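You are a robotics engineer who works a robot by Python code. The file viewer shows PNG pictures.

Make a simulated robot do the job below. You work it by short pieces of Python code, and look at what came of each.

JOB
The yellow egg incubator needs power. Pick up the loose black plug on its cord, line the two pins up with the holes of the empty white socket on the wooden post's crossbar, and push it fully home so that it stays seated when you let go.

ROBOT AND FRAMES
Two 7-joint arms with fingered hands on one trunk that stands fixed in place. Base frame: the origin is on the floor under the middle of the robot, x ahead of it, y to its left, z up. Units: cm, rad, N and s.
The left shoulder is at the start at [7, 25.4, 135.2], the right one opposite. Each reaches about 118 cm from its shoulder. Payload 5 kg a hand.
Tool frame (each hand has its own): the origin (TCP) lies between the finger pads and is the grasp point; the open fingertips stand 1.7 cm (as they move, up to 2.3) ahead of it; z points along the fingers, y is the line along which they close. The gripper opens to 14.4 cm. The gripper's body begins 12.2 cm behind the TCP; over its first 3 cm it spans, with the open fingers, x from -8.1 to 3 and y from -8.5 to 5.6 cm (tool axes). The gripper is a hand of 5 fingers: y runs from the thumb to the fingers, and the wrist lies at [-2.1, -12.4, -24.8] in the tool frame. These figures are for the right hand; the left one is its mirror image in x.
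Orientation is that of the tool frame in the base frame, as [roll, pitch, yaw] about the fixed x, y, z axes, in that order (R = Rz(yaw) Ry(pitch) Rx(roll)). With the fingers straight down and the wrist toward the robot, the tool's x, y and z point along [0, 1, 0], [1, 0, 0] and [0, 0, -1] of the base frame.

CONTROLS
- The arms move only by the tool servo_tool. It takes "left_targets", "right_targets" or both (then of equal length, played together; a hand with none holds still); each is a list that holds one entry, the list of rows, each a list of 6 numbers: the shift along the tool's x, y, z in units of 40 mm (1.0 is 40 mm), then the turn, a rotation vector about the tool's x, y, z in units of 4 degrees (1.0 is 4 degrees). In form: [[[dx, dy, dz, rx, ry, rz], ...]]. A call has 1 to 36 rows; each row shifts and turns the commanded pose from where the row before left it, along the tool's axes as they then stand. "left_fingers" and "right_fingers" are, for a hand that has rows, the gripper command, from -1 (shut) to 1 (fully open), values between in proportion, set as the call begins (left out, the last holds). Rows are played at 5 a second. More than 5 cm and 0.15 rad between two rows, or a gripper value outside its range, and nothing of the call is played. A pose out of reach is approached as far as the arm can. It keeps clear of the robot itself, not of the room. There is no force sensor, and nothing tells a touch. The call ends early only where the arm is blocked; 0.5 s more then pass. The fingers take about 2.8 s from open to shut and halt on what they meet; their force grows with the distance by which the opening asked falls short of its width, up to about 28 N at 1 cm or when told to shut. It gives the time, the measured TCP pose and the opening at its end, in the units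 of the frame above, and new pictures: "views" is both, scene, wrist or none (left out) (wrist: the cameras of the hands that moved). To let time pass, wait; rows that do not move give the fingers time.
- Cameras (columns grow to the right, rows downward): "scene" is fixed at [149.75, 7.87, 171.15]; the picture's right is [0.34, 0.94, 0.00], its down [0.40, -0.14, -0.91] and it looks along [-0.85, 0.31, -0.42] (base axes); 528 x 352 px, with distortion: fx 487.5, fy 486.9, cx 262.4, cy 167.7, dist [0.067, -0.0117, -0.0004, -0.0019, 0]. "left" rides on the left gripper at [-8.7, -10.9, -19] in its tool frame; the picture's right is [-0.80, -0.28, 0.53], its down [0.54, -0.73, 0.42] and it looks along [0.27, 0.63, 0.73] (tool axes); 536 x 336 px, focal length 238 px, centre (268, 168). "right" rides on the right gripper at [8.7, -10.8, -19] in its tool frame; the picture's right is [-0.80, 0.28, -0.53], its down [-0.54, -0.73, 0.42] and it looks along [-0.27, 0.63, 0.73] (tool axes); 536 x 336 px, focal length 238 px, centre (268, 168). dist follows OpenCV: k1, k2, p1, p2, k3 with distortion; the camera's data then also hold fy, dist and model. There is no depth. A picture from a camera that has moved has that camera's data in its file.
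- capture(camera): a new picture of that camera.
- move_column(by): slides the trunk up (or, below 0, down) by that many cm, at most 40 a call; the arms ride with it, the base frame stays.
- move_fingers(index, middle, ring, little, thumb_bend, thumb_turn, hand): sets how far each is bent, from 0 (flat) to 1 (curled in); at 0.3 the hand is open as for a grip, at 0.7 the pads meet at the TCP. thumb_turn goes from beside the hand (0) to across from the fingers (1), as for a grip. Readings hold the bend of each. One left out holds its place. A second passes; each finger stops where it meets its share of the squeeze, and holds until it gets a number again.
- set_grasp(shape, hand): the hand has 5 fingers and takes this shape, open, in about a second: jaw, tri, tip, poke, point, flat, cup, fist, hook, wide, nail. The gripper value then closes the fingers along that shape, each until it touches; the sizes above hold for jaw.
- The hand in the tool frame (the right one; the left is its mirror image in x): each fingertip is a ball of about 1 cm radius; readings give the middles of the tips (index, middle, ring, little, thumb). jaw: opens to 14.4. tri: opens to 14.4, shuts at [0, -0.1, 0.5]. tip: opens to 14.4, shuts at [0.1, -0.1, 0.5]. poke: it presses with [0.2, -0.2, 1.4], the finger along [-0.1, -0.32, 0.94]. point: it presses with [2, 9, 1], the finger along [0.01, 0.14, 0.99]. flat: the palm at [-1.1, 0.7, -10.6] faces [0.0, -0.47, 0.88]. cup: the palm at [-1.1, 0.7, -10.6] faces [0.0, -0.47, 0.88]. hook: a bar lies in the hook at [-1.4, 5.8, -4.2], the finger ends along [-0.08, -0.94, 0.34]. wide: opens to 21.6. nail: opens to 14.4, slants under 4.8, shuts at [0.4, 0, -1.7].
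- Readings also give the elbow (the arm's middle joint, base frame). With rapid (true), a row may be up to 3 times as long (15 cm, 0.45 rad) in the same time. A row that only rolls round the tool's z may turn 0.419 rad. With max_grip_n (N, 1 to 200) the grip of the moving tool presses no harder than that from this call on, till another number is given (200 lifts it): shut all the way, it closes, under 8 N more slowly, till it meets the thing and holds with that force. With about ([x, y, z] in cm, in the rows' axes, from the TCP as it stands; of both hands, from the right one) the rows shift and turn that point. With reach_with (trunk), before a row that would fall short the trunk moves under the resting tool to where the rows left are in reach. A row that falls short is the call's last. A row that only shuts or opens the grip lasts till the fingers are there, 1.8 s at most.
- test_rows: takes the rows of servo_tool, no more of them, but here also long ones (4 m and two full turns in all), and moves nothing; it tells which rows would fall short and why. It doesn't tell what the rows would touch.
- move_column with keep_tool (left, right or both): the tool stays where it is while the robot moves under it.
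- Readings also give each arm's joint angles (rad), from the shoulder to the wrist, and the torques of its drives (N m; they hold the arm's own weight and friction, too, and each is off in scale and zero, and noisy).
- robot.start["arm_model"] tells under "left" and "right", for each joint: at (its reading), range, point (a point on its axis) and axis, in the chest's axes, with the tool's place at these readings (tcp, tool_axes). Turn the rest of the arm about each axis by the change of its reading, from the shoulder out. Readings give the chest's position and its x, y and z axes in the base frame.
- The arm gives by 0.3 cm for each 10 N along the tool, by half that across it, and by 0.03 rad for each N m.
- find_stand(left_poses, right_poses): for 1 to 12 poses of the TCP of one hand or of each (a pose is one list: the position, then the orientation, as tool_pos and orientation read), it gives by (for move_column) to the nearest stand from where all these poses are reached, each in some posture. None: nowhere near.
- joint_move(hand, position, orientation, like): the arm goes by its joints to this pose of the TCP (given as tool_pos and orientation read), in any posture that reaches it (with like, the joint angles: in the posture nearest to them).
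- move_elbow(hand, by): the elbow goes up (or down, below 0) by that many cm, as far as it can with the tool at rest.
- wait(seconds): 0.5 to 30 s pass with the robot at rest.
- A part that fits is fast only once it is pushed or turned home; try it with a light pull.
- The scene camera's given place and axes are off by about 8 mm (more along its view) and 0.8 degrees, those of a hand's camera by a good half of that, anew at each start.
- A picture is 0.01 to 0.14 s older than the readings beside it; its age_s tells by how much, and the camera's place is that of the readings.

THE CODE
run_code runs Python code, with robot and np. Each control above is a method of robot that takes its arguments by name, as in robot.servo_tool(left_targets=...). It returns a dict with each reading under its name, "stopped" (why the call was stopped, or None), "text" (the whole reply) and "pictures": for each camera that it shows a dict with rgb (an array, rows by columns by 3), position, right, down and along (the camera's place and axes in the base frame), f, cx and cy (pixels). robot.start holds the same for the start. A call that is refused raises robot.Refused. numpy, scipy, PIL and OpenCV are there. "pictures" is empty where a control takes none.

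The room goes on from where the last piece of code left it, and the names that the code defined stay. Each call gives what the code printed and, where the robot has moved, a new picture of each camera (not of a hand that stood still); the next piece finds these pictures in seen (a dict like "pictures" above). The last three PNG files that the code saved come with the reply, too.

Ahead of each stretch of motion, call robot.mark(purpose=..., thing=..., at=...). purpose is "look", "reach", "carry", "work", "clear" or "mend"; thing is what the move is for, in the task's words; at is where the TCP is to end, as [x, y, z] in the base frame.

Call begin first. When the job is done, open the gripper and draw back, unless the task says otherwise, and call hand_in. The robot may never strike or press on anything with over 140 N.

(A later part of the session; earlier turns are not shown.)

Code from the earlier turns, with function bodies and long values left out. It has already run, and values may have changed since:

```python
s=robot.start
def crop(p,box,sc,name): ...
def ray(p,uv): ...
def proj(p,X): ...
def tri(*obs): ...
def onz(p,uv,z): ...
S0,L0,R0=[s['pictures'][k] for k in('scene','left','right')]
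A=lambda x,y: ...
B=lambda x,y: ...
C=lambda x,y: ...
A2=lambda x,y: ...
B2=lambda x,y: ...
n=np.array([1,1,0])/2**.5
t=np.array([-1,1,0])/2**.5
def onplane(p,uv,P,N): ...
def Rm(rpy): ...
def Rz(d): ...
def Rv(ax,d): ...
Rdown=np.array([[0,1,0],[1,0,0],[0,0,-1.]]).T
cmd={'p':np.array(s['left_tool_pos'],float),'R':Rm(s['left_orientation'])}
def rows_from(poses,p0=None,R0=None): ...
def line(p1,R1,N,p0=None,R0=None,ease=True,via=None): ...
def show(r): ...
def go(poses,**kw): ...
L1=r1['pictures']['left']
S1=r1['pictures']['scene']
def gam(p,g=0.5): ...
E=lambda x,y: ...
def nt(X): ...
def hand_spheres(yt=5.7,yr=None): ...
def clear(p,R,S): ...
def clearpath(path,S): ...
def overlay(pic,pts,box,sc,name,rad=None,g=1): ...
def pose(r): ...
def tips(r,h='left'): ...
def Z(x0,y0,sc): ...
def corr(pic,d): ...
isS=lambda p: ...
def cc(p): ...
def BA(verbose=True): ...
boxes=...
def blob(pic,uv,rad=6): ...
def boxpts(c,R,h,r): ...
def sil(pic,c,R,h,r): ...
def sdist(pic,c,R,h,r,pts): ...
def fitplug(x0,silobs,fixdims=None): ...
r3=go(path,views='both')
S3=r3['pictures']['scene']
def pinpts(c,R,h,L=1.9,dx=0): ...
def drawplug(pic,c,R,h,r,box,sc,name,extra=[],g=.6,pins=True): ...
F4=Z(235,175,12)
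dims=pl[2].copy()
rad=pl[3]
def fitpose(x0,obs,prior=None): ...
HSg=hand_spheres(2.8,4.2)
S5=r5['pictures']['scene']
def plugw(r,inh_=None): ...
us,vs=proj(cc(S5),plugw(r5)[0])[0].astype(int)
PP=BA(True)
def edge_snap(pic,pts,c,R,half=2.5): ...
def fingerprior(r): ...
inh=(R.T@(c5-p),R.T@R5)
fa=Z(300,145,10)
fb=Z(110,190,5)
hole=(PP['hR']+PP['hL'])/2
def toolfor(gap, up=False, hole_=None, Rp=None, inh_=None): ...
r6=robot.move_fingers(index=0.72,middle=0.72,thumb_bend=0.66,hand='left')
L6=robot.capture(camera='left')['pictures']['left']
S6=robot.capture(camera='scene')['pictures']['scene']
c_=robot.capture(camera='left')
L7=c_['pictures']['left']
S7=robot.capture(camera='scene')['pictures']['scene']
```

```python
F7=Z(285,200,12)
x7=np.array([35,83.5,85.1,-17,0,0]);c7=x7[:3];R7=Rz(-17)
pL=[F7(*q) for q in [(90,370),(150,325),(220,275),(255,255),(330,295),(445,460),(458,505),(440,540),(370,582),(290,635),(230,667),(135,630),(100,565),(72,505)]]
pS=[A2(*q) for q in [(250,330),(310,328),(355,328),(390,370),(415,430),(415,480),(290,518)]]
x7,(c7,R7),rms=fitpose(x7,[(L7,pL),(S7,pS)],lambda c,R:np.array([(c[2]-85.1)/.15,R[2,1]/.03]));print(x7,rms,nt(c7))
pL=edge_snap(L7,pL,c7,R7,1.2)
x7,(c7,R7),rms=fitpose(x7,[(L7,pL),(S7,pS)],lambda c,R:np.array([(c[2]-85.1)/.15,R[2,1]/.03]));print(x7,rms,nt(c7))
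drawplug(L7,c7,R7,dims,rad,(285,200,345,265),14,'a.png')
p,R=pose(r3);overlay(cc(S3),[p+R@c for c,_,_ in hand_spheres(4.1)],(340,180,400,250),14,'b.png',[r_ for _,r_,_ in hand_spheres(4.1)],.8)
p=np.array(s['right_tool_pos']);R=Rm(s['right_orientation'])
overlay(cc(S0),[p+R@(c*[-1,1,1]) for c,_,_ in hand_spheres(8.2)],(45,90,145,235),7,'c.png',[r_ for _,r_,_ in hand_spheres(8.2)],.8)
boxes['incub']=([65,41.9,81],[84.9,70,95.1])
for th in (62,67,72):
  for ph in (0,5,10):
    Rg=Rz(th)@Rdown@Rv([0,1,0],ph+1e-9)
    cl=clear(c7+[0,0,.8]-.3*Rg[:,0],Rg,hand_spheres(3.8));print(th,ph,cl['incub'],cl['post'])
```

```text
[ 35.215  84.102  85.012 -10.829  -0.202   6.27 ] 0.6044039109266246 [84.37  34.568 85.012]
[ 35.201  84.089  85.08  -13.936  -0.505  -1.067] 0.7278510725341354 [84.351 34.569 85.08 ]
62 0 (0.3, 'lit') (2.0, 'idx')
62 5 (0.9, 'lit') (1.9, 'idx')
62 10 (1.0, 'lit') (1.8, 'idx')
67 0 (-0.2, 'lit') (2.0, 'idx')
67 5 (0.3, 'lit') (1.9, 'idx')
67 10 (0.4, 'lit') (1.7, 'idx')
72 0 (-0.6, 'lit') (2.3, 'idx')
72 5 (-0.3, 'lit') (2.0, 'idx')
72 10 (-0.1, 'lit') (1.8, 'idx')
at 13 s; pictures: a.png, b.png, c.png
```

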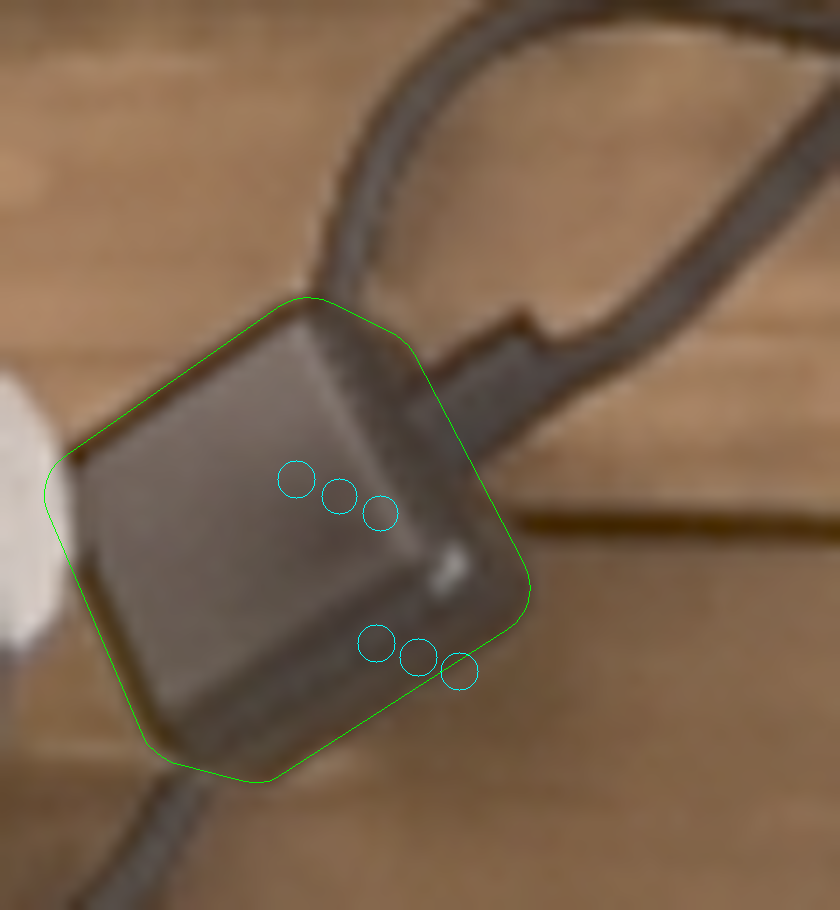

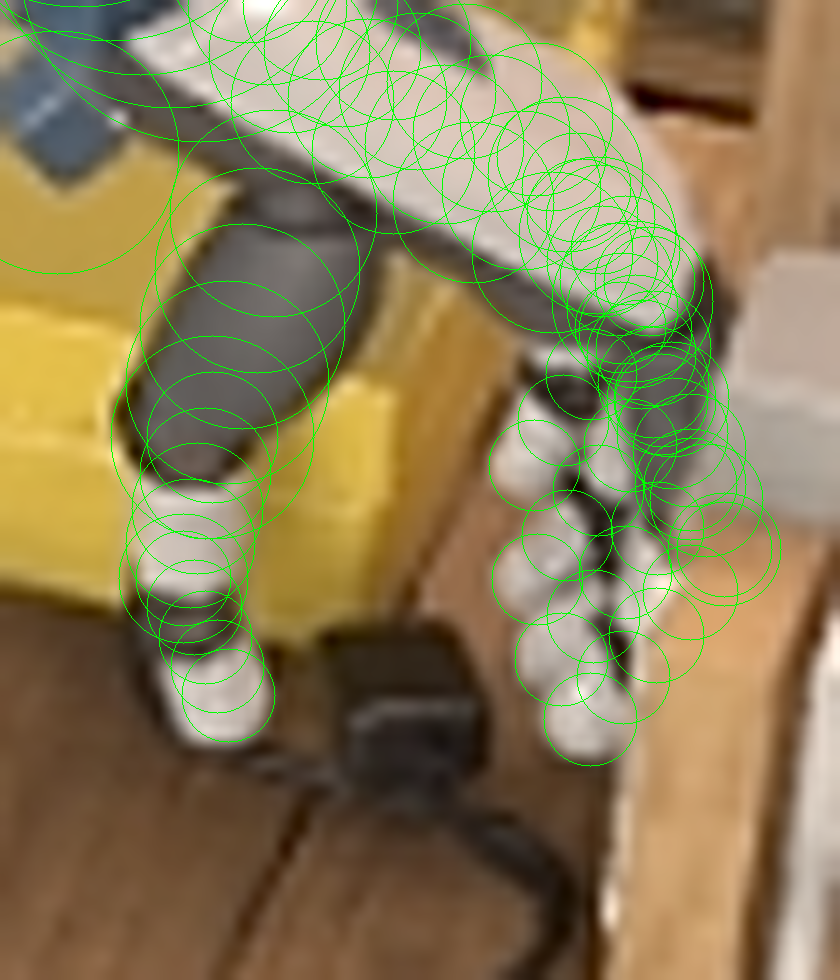

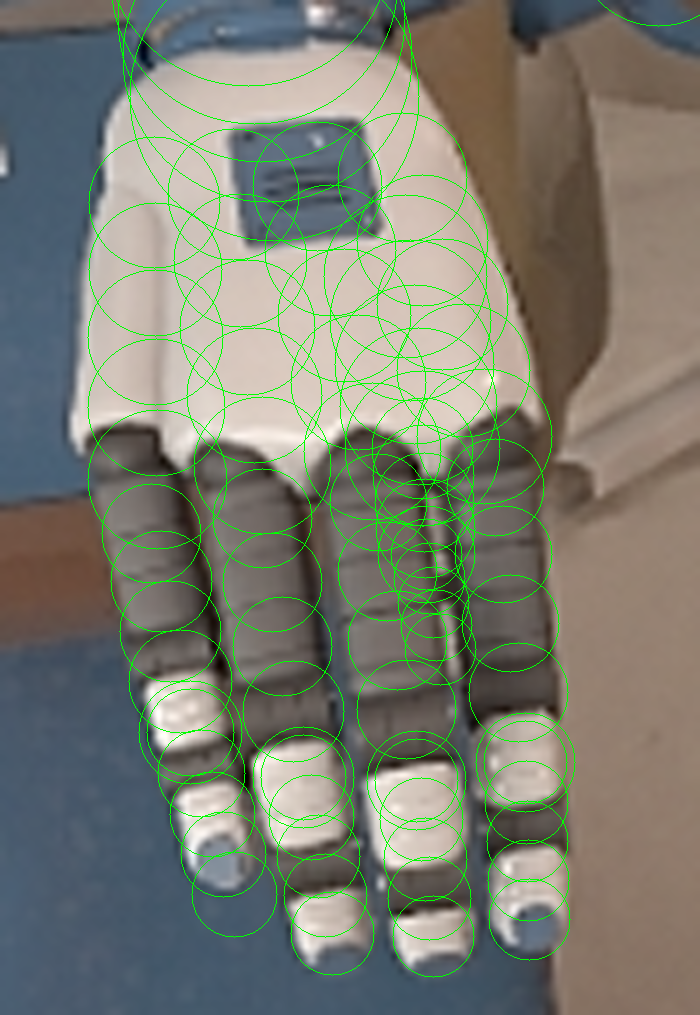

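```python
Rg=Rz(72)@Rdown@Rv([0,1,0],6)
pg=c7+[0,0,.85]-.4*Rg[:,0]
pre=pg+[0,0,11]-0.8*t
print(clear(pre,Rg,hand_spheres(8.2)))
robot.mark(purpose='mend',thing='loose black plug',at=[float(x) for x in pg])
r=go(line(pre,Rg,3))
r8=robot.set_grasp(shape='tri',hand='left');show(r8)
L8=robot.capture(camera='left')['pictures']['left'];S8=robot.capture(camera='scene')['pictures']['scene']
crop(gam(S8,.8),(330,150,410,250),10,'b.png')
drawplug(L8,c7,R7,dims,rad,(200,120,360,280),6,'a.png',tips(r8))
```

```text
{'incub': (4.7, 'ring'), 'post': (0.0, 'idx'), 'bar': (5.1, 'idx'), 'plate': (9.8, 'idx'), 'jbox': (9.7, 'palm'), 'table': (13.0, 'idx'), 'crate': (20.6, 'thumb')}
stopped None t 14.1 pos [35.87 83.3  97.21] err [-0.275 -0.1    0.322] rot err deg [-0.332 -0.177  0.117]
  left_opening 3.51
  left_bend [0.57, 0.58, 0.53, 0.53, 0.66, 1.0]
  left_fingertips [[-0.93, 2.85, 0.88], [1.52, 2.72, 0.97], [3.9, 4.15, -0.08], [6.01, 4.43, -1.82], [0.22, -1.92, 0.38]]
  left_joint angles [-0.482, 0.75, 0.874, 2.028, 0.375, -1.698, 0.822]
  left_joint torques [3.83, 32.84, 13.61, 9.42, -2.1, 1.3, 0.26]
  left_elbow [-5.71, 59.26, 105.46]
stopped None t 15.0 pos [35.89 83.29 97.21] err [-0.255 -0.11   0.322] rot err deg [-0.206 -0.157  0.105]
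  left_opening 14.16
  left_bend [0.31, 0.31, 0.93, 0.94, 0.31, 0.97]
  left_fingertips [[-1.25, 8.09, 0.48], [1.23, 8.15, 0.59], [3.62, -0.97, -7.49], [5.12, -1.35, -8.23], [0.03, -8.26, 0.33]]
  left_joint angles [-0.482, 0.75, 0.873, 2.028, 0.374, -1.698, 0.822]
  left_joint torques [3.15, 31.66, 13.19, 9.37, -2.02, 1.23, 0.19]
  left_elbow [-5.94, 59.12, 105.25]
at 15 s; pictures: scene, left, b.png, a.png
```

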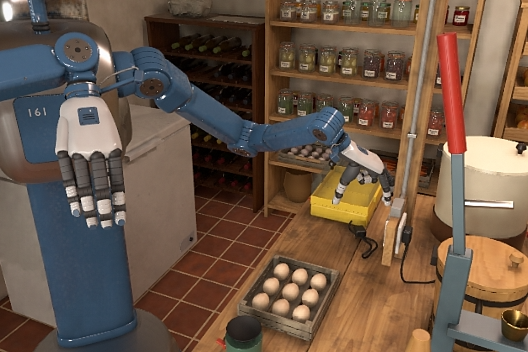

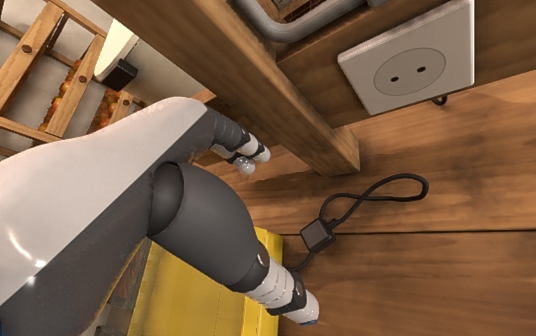

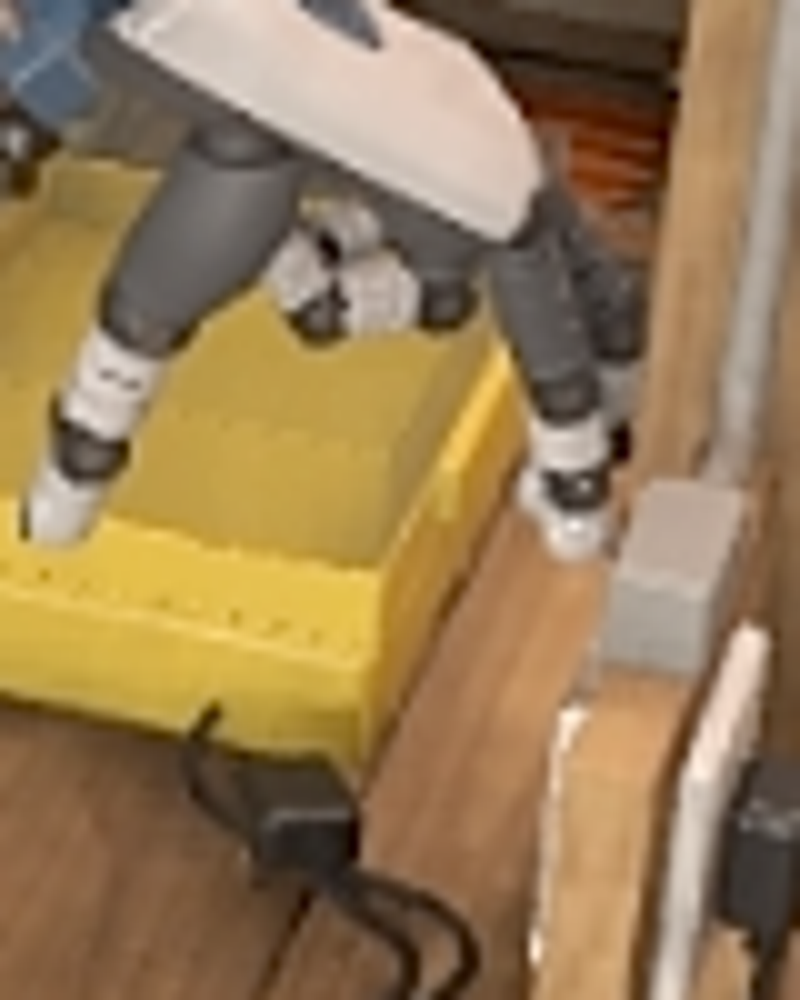

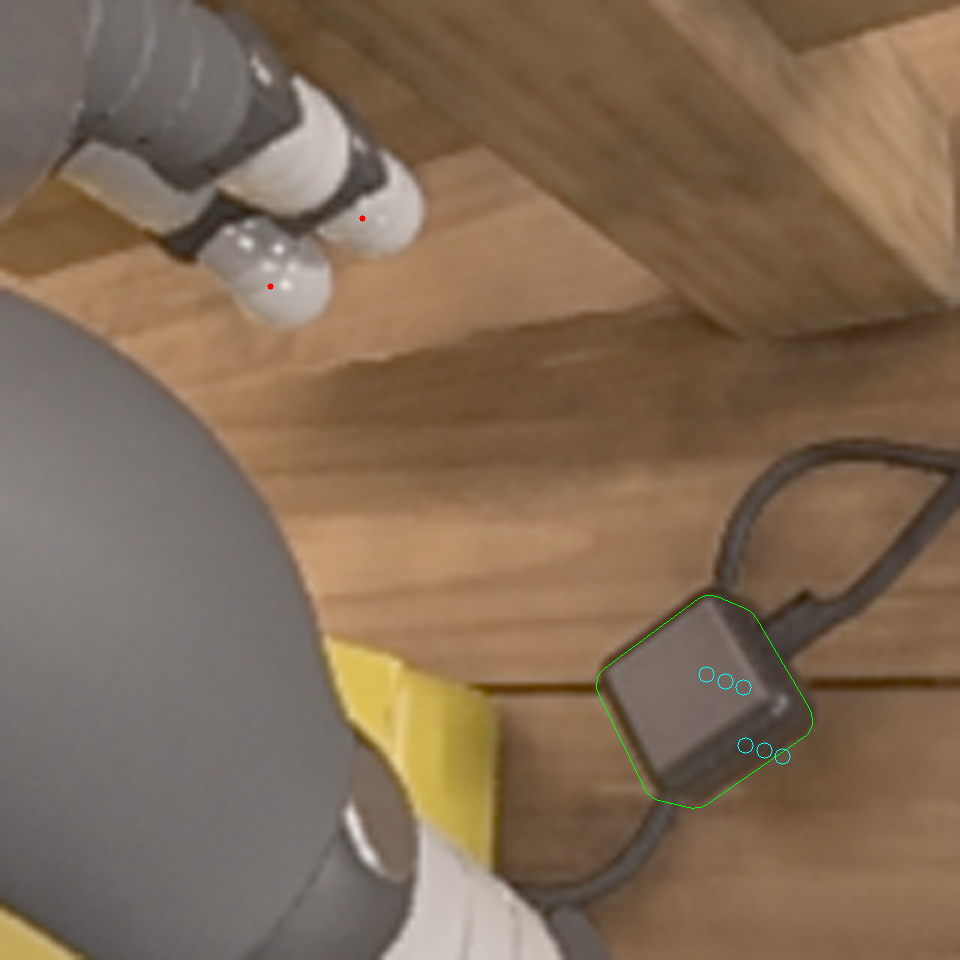

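```python
def tri_spheres(yt):
    S=[q for q in hand_spheres(yt) if q[2] not in('ring','lit','wrist','cam')]
    S=[(c+([-0.3,0,0] if nm in('idx','mid') and c[2]>-6 else [0,0,0]),r_,nm) for c,r_,nm in S]
    def cap(a,b,r,name,k=6):
        for w_ in np.linspace(0,1,k): S.append((np.array(a)*(1-w_)+np.array(b)*w_,r,name))
    cap((4.1,4.3,-10),(3.9,2.9,-4.8),1.25,'ring');cap((3.9,2.9,-4.8),(3.7,-.3,-4.8),1.1,'ring');cap((3.7,-.3,-4.8),(3.6,-1,-7.5),1,'ring')
    cap((6.8,3.7,-10.4),(5.9,2.2,-6.0),1.15,'lit');cap((5.9,2.2,-6.0),(5.4,-.6,-6),1,'lit');cap((5.4,-.6,-6),(5.1,-1.35,-8.2),.9,'lit')
    cap((2.1,-6,-16.5),(2.1,-9,-20.5),3.9,'wrist');S.append((np.array([2.1,-12.4,-24.8]),6.2,'wrist'))
    S.append((np.array([-8.7,-10.9,-19.])-1.2*np.array([.27,.63,.73]),1.9,'cam'))
    return S
p,R=pose(r8);TS=tri_spheres(8.1)
overlay(cc(S8),[p+R@c for c,_,nm in TS if nm in('ring','lit','cam')],(325,140,405,215),12,'b.png',[r_ for _,r_,nm in TS if nm in('ring','lit','cam')],.8)
pL8=edge_snap(L8,[Z(200,120,6)(*q) for q in [(620,655),(660,625),(700,595),(745,605),(805,700),(813,725),(780,755),(740,783),(700,806),(650,790),(625,745),(600,695)]],c7,R7,1.5)
x7,(c7,R7),rms=fitpose(x7,[(L7,pL),(L8,pL8),(S7,pS)],lambda c,R:np.array([(c[2]-85.1)/.15,R[2,1]/.03]));print(x7,rms,nt(c7))
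for th in (68,72,76):
  for ph in (3,6,9):
    Rg=Rz(th)@Rdown@Rv([0,1,0],ph+1e-9)
    cl=clear(c7+[0,0,.85]-.1*Rg[:,0],Rg,tri_spheres(3.8))
    Rh=Rz(76)@Rdown@Rv([0,1,0],ph+1e-9)
    cf=clear(*toolfor(0,inh_=(np.array([0,0,1.]),Rh.T@Rz(-14))),tri_spheres(2.6))
    print(th,ph,cl['incub'],cl['post'],'final',cf['incub'],cf['table'])
```

```text
[ 35.308  84.082  85.159 -14.416  -1.641  -0.163] 1.2196745095333281 [84.422 34.488 85.159]
68 3 (-0.4, 'lit') (1.8, 'idx') final (4.0, 'wrist') (3.6, 'cam')
68 6 (0.1, 'lit') (1.8, 'idx') final (3.6, 'wrist') (2.6, 'cam')
68 9 (0.6, 'lit') (1.7, 'idx') final (3.5, 'wrist') (1.6, 'cam')
72 3 (-0.4, 'lit') (2.0, 'idx') final (4.0, 'wrist') (3.6, 'cam')
72 6 (0.1, 'lit') (1.8, 'idx') final (3.6, 'wrist') (2.6, 'cam')
72 9 (0.5, 'lit') (1.7, 'idx') final (3.5, 'wrist') (1.6, 'cam')
76 3 (-0.4, 'lit') (2.2, 'idx') final (4.0, 'wrist') (3.6, 'cam')
76 6 (0.0, 'lit') (2.0, 'idx') final (3.6, 'wrist') (2.6, 'cam')
76 9 (0.5, 'lit') (1.9, 'idx') final (3.5, 'wrist') (1.6, 'cam')
at 15 s; pictures: b.png
```

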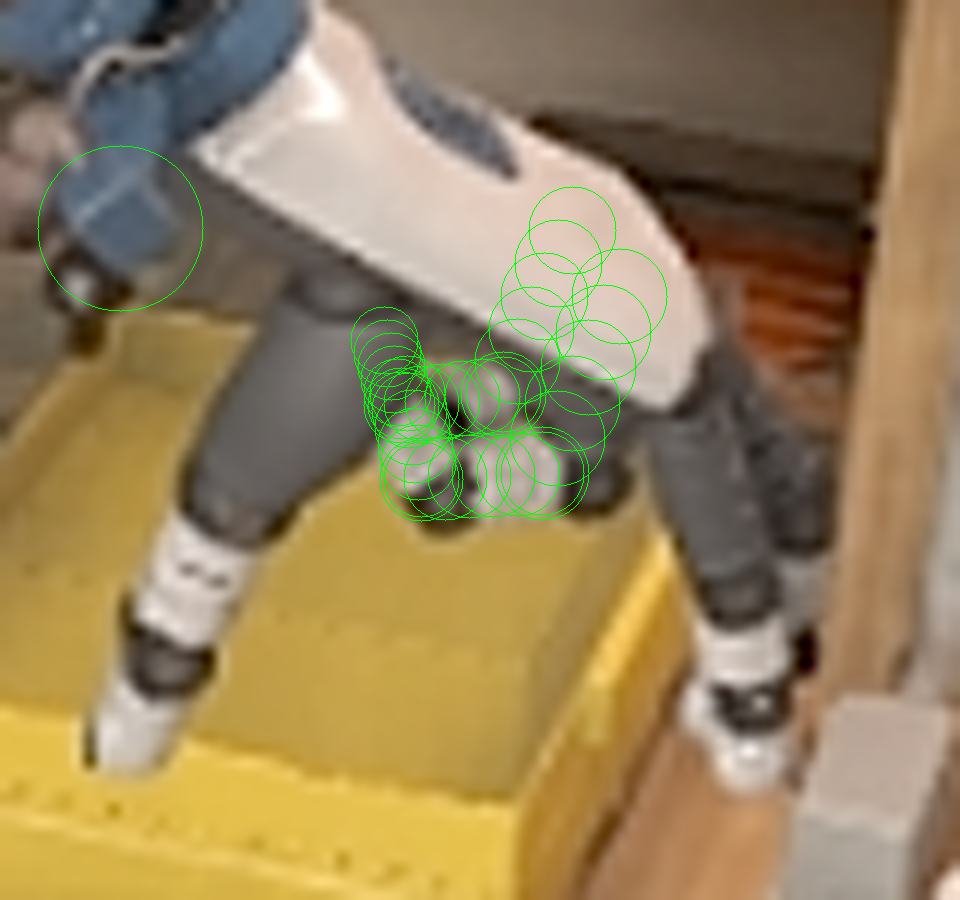

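```python
Rg=Rz(73)@Rdown@Rv([0,1,0],9.5)
pg=np.array([35.28,84.08,86.1]);pg[:2]-=.3*Rg[:2,0]
off=np.array([-.17,-.12,0.0])
path=line(pg-off,Rg,11,via=pg-off-6*Rg[:,2])
print(clearpath(path,tri_spheres(5)))
robot.mark(purpose='reach',thing='loose black plug',at=[float(x) for x in pg])
r9=go(path,left_fingers=-0.25,views='both');print(pose(r9)[0]-pg)
L9=r9['pictures']['left'];S9=r9['pictures']['scene']
drawplug(L9,c7,R7,dims,rad,(230,165,325,270),10,'a.png',tips(r9))
crop(gam(S9,.8),(325,175,405,255),12,'b.png')
p,R=pose(r9);print(R.T@(c7-p),[R7.T@(q-c7) for q in tips(r9)])
```

```text
{'incub': (0.8, 'lit', 10), 'post': (0.7, 'idx', 4), 'bar': (4.8, 'idx', 4), 'plate': (8.2, 'palm', 5), 'jbox': (9.3, 'palm', 3), 'table': (2.1, 'idx', 10), 'crate': (17.0, 'cam', 10)}
stopped None t 17.6 pos [35.39 83.8  86.24] err [-0.343 -0.313  0.14 ] rot err deg [0.038 0.24  0.127]
  left_opening 5.34
  left_bend [0.55, 0.55, 0.95, 0.96, 0.55, 1.0]
  left_fingertips [[-1.21, 3.74, 0.53], [1.28, 3.54, 0.46], [3.49, -0.96, -7.8], [5.18, -1.19, -8.84], [-0.01, -3.85, 0.36]]
  left_joint angles [-0.489, 0.698, 0.707, 1.906, 0.241, -1.55, 0.881]
  left_joint torques [5.78, 32.95, 13.47, 11.21, -2.12, 0.83, 0.21]
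  left_elbow [-7.04, 56.9, 103.5]
[-0.173 -0.193  0.14 ]
[-0.025  0.247  1.093] [array([1.413, 3.424, 0.446]), array([-1.035,  3.316,  0.941]), array([-1.983, -1.384,  9.33 ]), array([-3.478, -1.587, 10.64 ]), array([-0.065, -4.117,  0.609])]
at 18 s; pictures: scene, left, a.png, b.png
```

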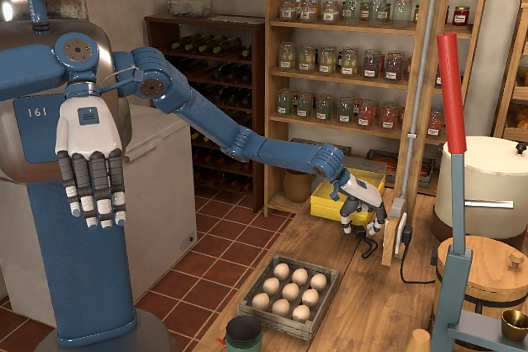

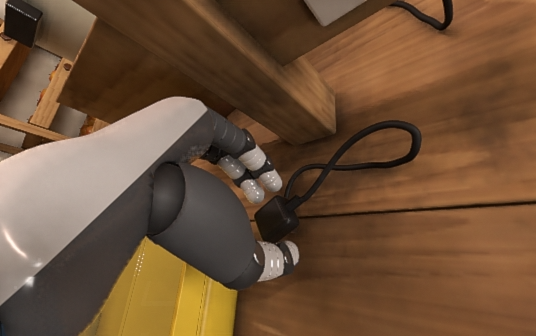

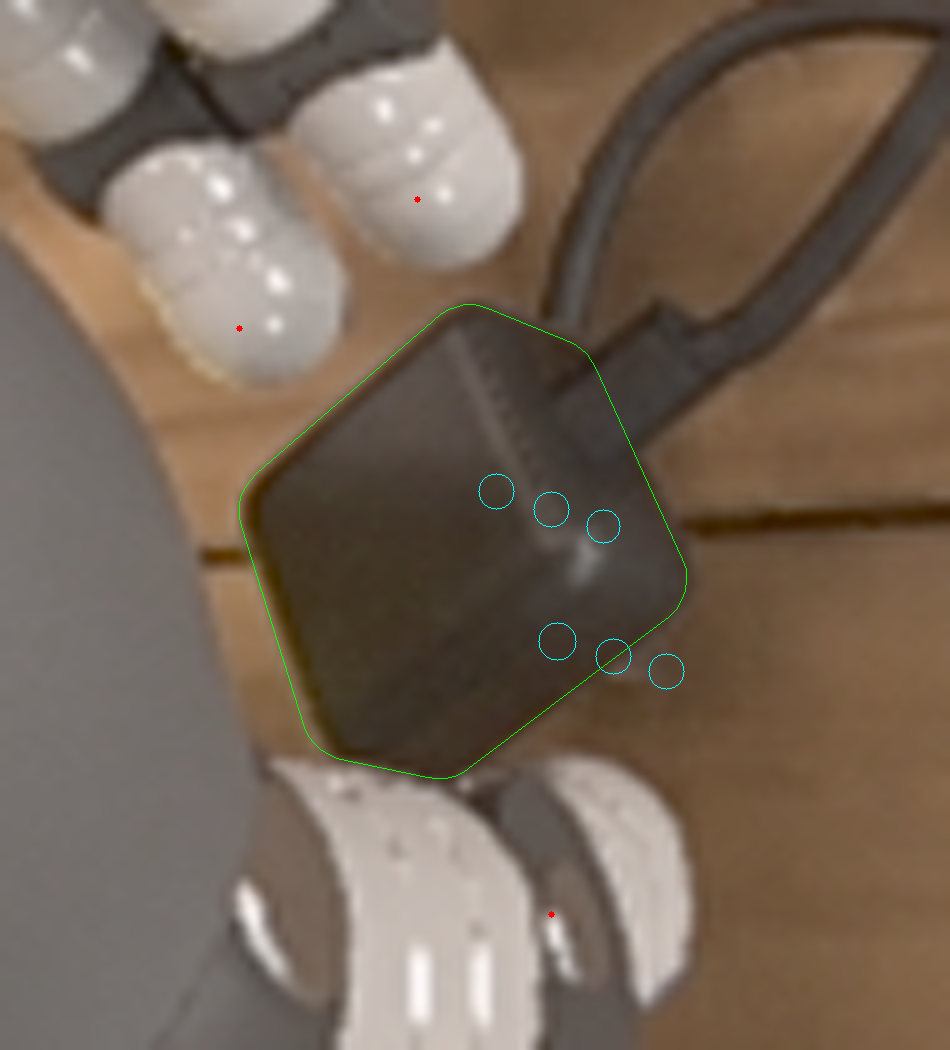

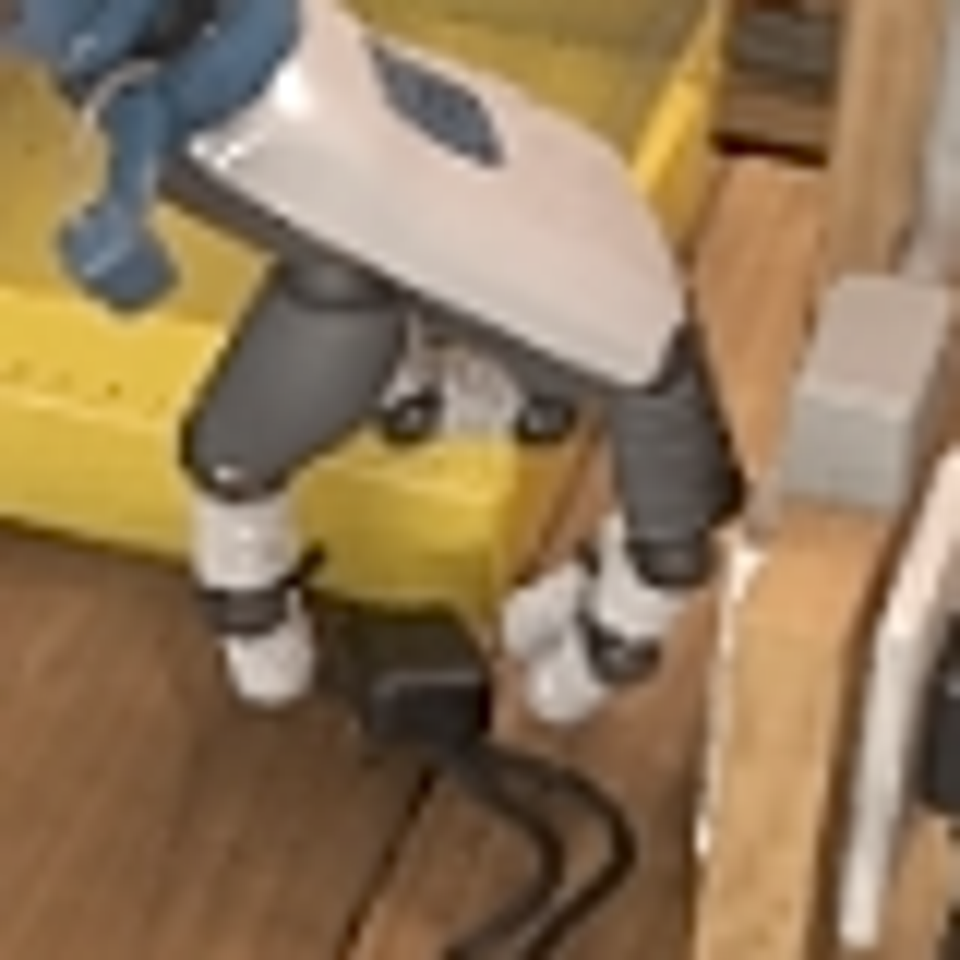

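```python
robot.mark(purpose='reach',thing='loose black plug',at=[float(x) for x in pg])
r=go([(cmd['p']+cmd['R']@np.array([0,0.35,0.0])+[0,0,-.3],cmd['R'])])
print([R7.T@(q-c7) for q in tips(r)])
r10=go([(cmd['p'],cmd['R'])],left_fingers=-1,views='both')
L10=r10['pictures']['left'];S10=r10['pictures']['scene']
drawplug(L10,c7,R7,dims,rad,(235,175,320,260),12,'a.png',tips(r10))
drawplug(S10,c7,R7,dims,rad,(340,212,380,252),24,'b.png',tips(r10))
print([R7.T@(q-c7) for q in tips(r10)])
```

```text
stopped None t 18.3 pos [35.68 84.26 85.99] err [-0.155 -0.188  0.19 ] rot err deg [-0.07   0.273  0.089]
  left_opening 5.34
  left_bend [0.55, 0.55, 0.95, 0.96, 0.55, 1.0]
  left_fingertips [[-1.21, 3.74, 0.53], [1.28, 3.54, 0.46], [3.49, -0.96, -7.8], [5.18, -1.19, -8.84], [-0.01, -3.85, 0.36]]
  left_joint angles [-0.485, 0.702, 0.705, 1.892, 0.241, -1.541, 0.88]
  left_joint torques [4.81, 32.03, 13.7, 11.33, -2.14, 1.05, 0.25]
  left_elbow [-6.61, 57.29, 103.61]
[array([1.581, 3.947, 0.203]), array([-0.866,  3.841,  0.698]), array([-1.817, -0.842,  9.096]), array([-3.312, -1.041, 10.407]), array([ 0.098, -3.593,  0.381])]
stopped None t 20.0 pos [35.69 84.26 85.99] err [-0.145 -0.188  0.19 ] rot err deg [0.038 0.24  0.127]
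  left_opening 3.23
  left_bend [0.61, 0.61, 0.98, 0.99, 0.62, 1.0]
  left_fingertips [[-1.24, 2.73, 0.57], [1.3, 2.6, 0.49], [3.47, -0.95, -8.52], [5.09, -0.95, -9.38], [-0.1, -2.4, 0.37]]
  left_joint angles [-0.485, 0.702, 0.705, 1.892, 0.241, -1.541, 0.88]
  left_joint torques [4.27, 32.4, 13.74, 11.88, -2.32, 0.87, 0.26]
  left_elbow [-6.61, 57.29, 103.61]
[array([1.567, 2.943, 0.138]), array([-0.924,  2.906,  0.653]), array([-1.664, -0.873,  9.8  ]), array([-3.111, -0.842, 10.927]), array([ 0.259, -2.144,  0.389])]
at 20 s; pictures: scene, left, a.png, b.png
```

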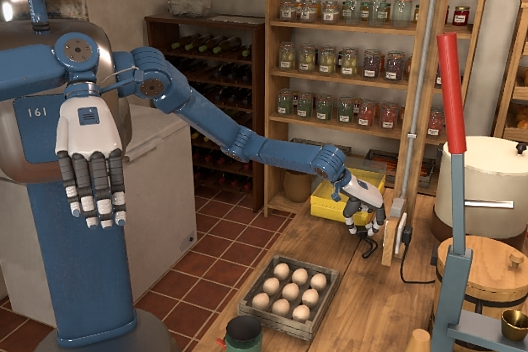

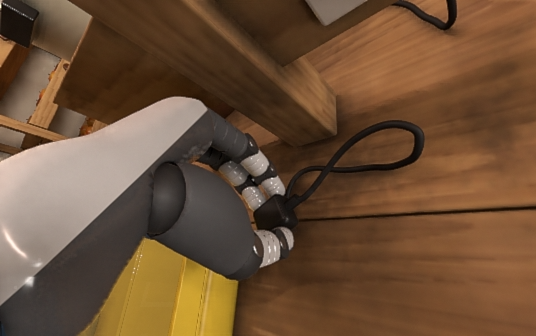

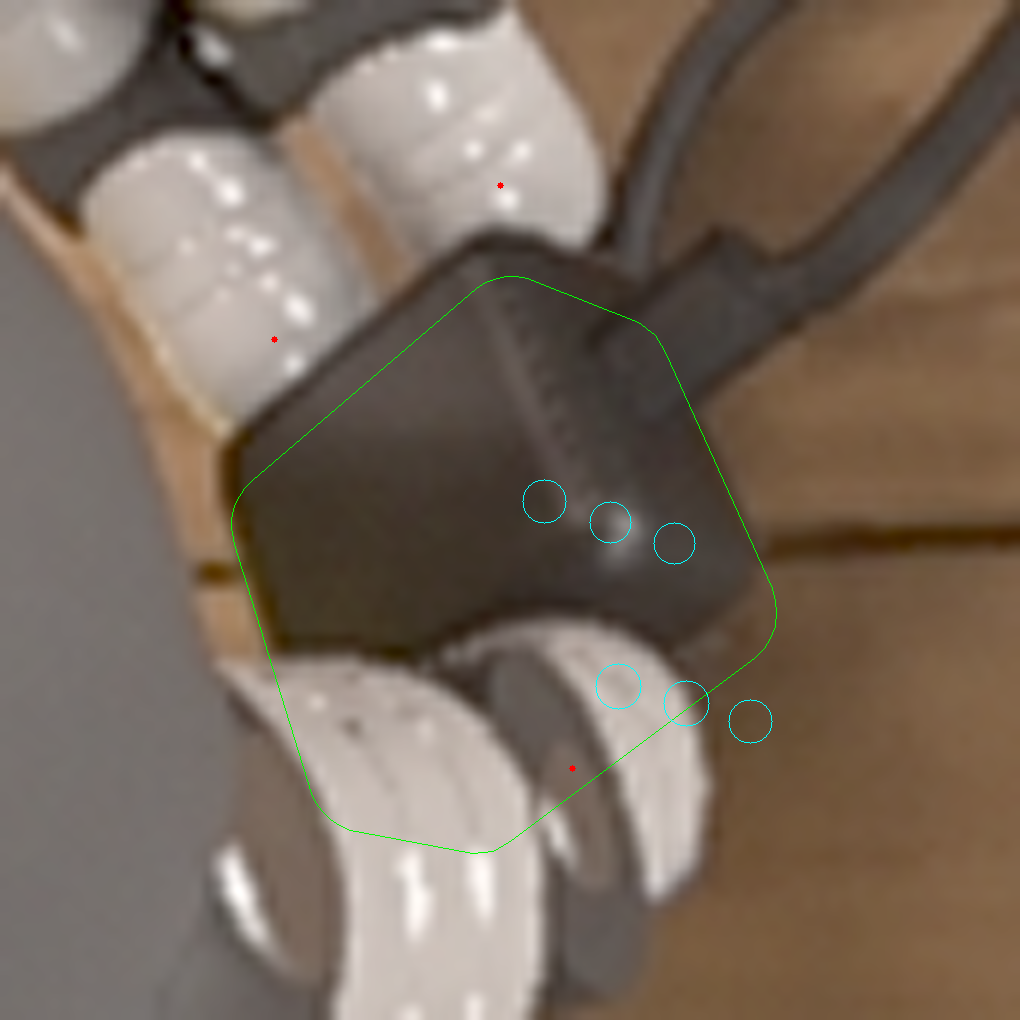

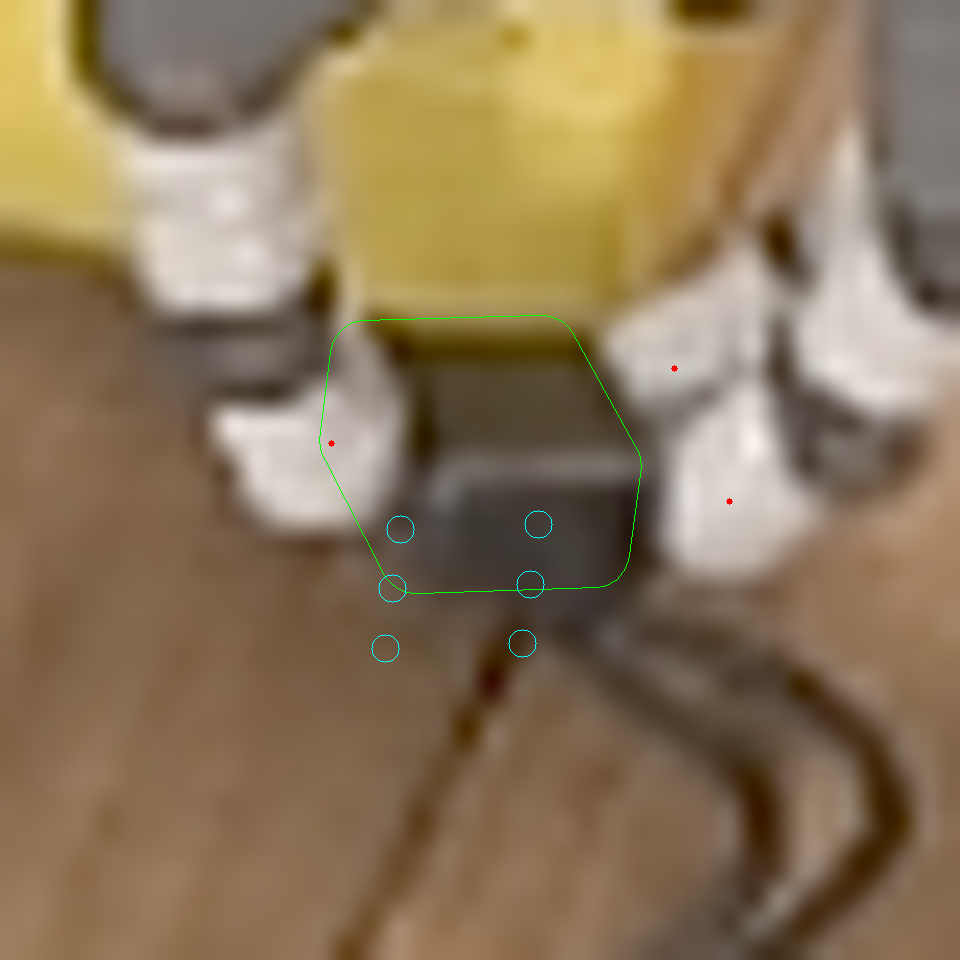

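```python
TSg=tri_spheres(2.6)
p_l=cmd['p']+[0,0,12]-2.5*n-4.5*t
path=line(p_l,cmd['R'],7,via=cmd['p']+[0,0,6]-1.0*t)
print(clearpath(path,TSg))
robot.mark(purpose='carry',thing='loose black plug',at=[float(x) for x in p_l])
r11=go(path,views='both')
L11=r11['pictures']['left'];S11=r11['pictures']['scene']
p,R=pose(r10);inh=(R.T@(c7-p)+[0,.35,0],R.T@R7)
drawplug(L11,*plugw(r11),dims,rad,(235,175,320,260),12,'a.png',tips(r11))
us,vs=proj(cc(S11),plugw(r11)[0])[0].astype(int);print(us,vs)
drawplug(S11,*plugw(r11),dims,rad,(us-20,vs-17,us+20,vs+23),24,'b.png',tips(r11))
crop(gam(L11,.8),(0,0,536,336),3,'c.png')
```

```text
{'incub': (1.0, 'lit', 0), 'post': (1.7, 'idx', 0), 'bar': (5.1, 'idx', 2), 'plate': (7.6, 'palm', 3), 'jbox': (8.0, 'palm', 5), 'table': (3.0, 'idx', 0), 'crate': (17.8, 'cam', 0)}
stopped None t 22.0 pos [37.14 79.23 97.93] err [-0.11  -0.268  0.13 ] rot err deg [0.21  0.187 0.211]
  left_opening 3.21
  left_bend [0.61, 0.61, 1.0, 1.0, 0.62, 1.0]
  left_fingertips [[-1.24, 2.73, 0.57], [1.3, 2.6, 0.49], [3.42, -0.75, -9.19], [5.16, -0.92, -10.0], [-0.1, -2.4, 0.37]]
  left_joint angles [-0.442, 0.784, 0.77, 2.093, 0.312, -1.827, 0.888]
  left_joint torques [6.96, 33.04, 14.11, 9.05, -2.25, 0.98, 0.19]
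  left_elbow [-4.19, 60.25, 106.06]
351 202
at 22 s; pictures: scene, left, a.png, b.png, c.png
```

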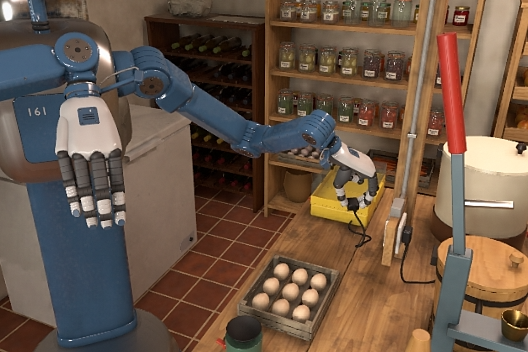

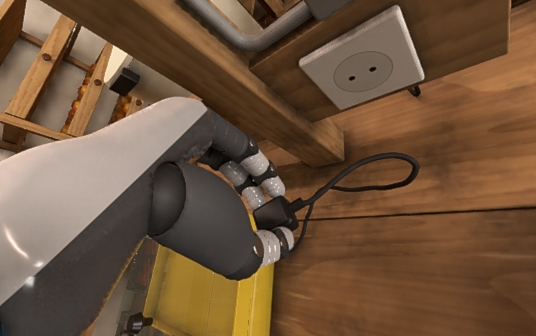

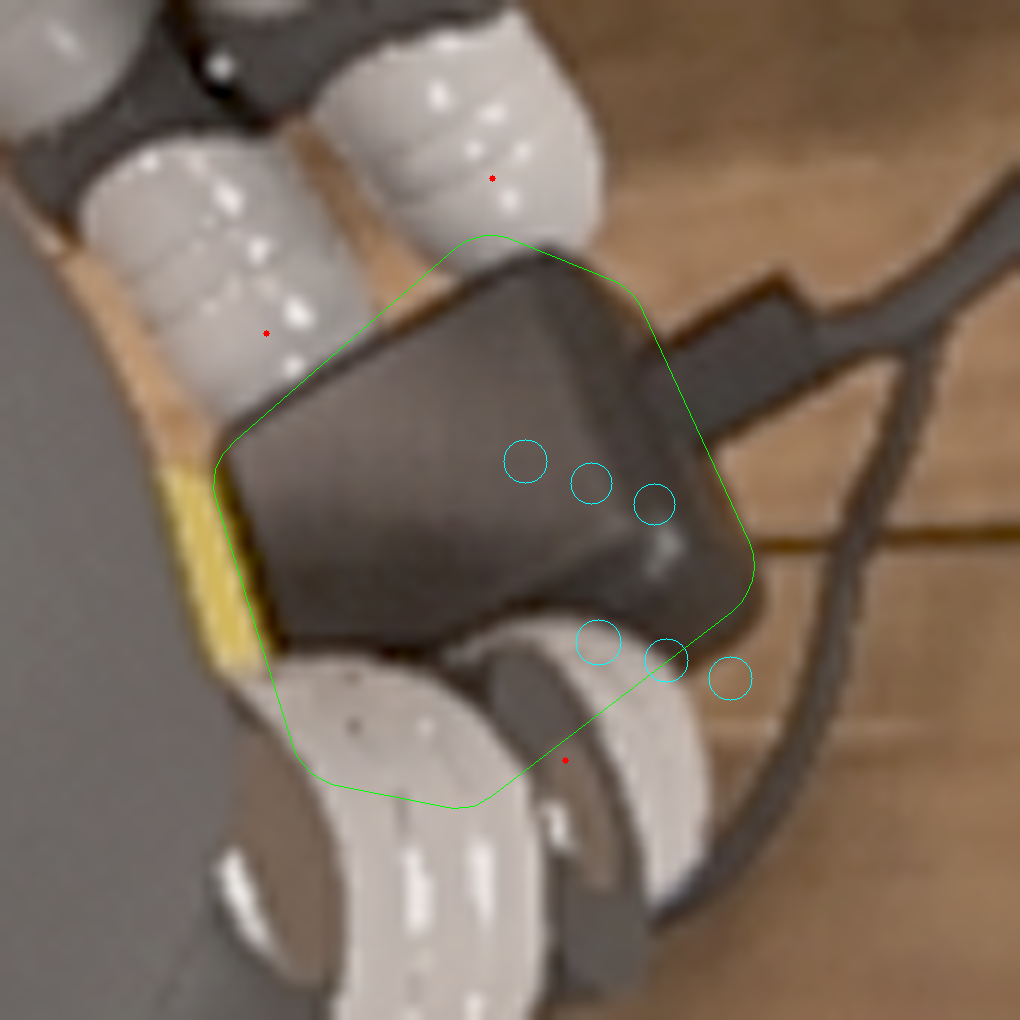

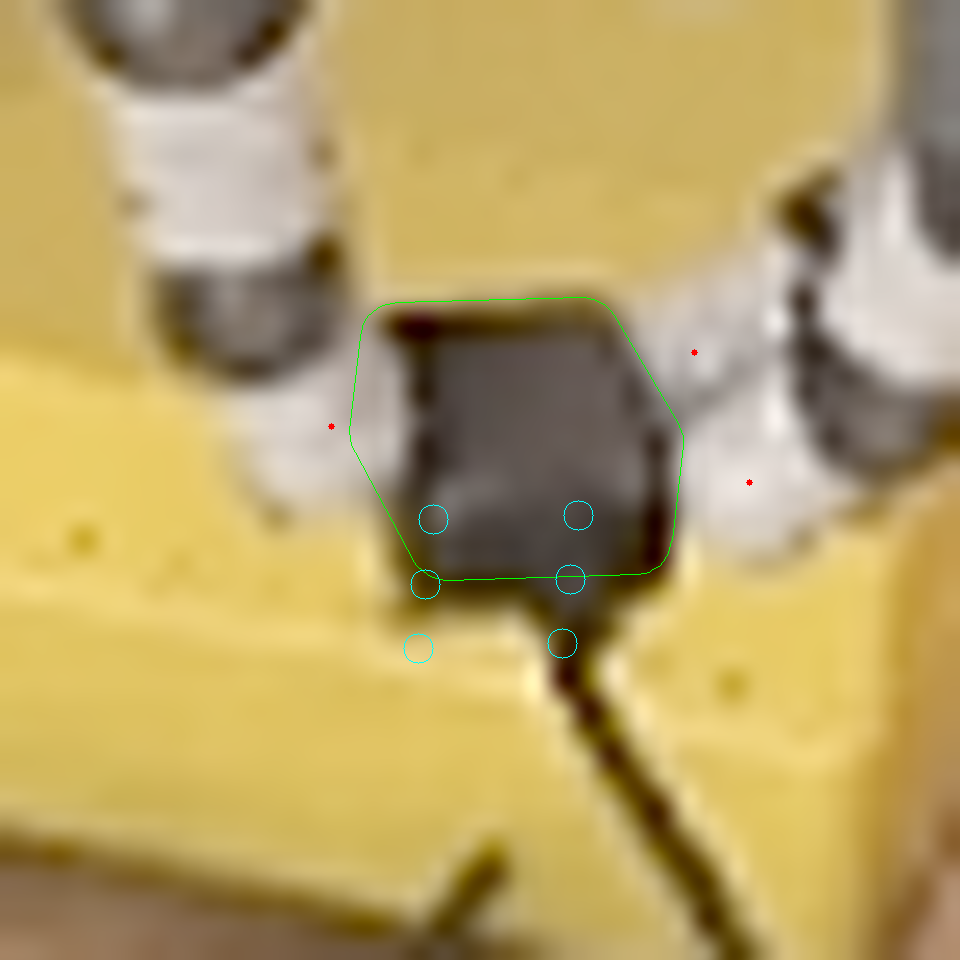

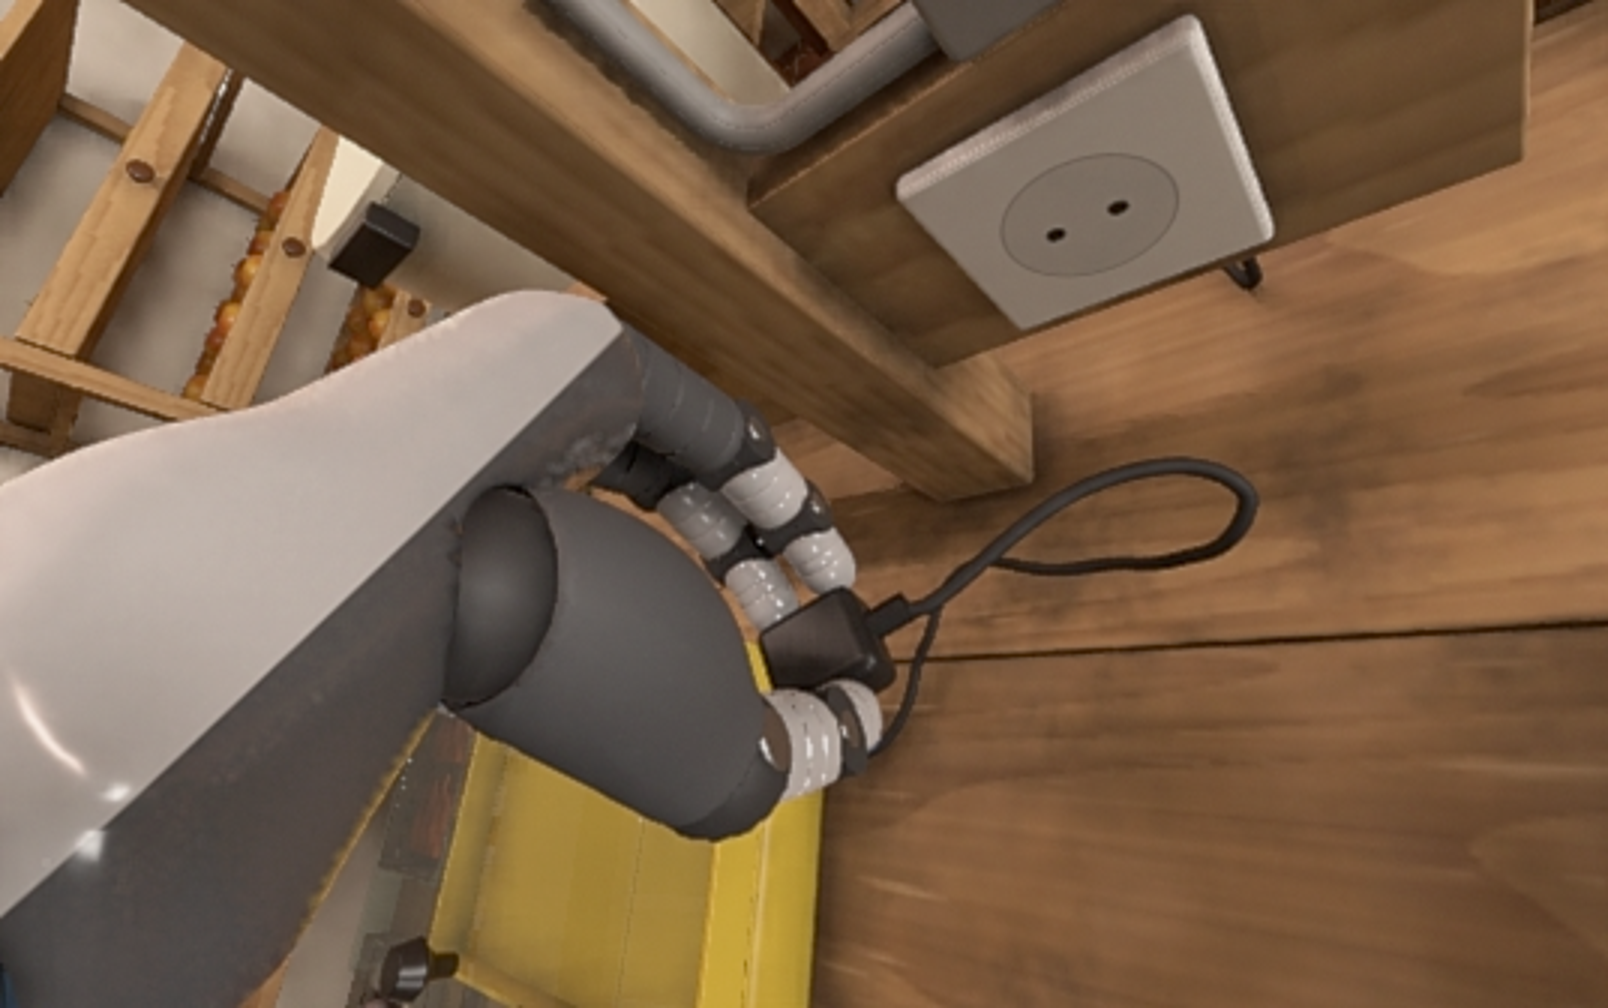

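```python
G11=Z(us-20,vs-17,24)
c11,R11=plugw(r11)
pL=[F4(*q) for q in [(245,408),(320,363),(400,315),(480,268),(540,245),(590,268),(630,305),(720,470),(745,525),(766,590),(755,628),(715,657),(222,470),(240,540),(262,620)]]
pS=[G11(*q) for q in [(420,305),(500,303),(590,300),(630,345),(660,410),(680,470),(675,550),(640,603),(480,610),(430,612),(385,540)]]
x11,(c11,R11),rms=fitpose(np.r_[c11,-15,0,20],[(L11,pL),(S11,pS)],fingerprior(r11))
pL=edge_snap(L11,pL,c11,R11,1.2);pS=edge_snap(S11,pS,c11,R11,1.0)
x11,(c11,R11),rms=fitpose(x11,[(L11,pL),(S11,pS)],fingerprior(r11));print(x11,rms)
p,R=pose(r11);inh=(R.T@(c11-p),R.T@R11);print(inh)
print('tips in plug',[R11.T@(q-c11) for q in tips(r11)])
Lx=robot.capture(camera='left')['pictures']['left']
drawplug(L11,c11,R11,dims,rad,(235,175,320,260),12,'a.png',tips(r11))
drawplug(S11,c11,R11,dims,rad,(us-20,vs-17,us+20,vs+23),24,'b.png',tips(r11))
drawplug(Lx,c11,R11,dims,rad,(235,175,320,260),12,'c.png',tips(r11))
```

```text
[ 36.849  79.421  96.937 -16.722   2.69   14.496] 0.5801629798017057
(array([0.16 , 0.097, 1.036]), array([[-0.997,  0.009, -0.083],
       [ 0.012,  0.999, -0.043],
       [ 0.083, -0.044, -0.996]]))
tips in plug [array([1.389, 2.639, 0.468]), array([-1.15 ,  2.535,  0.342]), array([-4.104, -0.372,  9.946]), array([-5.907, -0.492, 10.615]), array([ 0.174, -2.467,  0.791])]
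at 22 s; pictures: a.png, b.png, c.png
```

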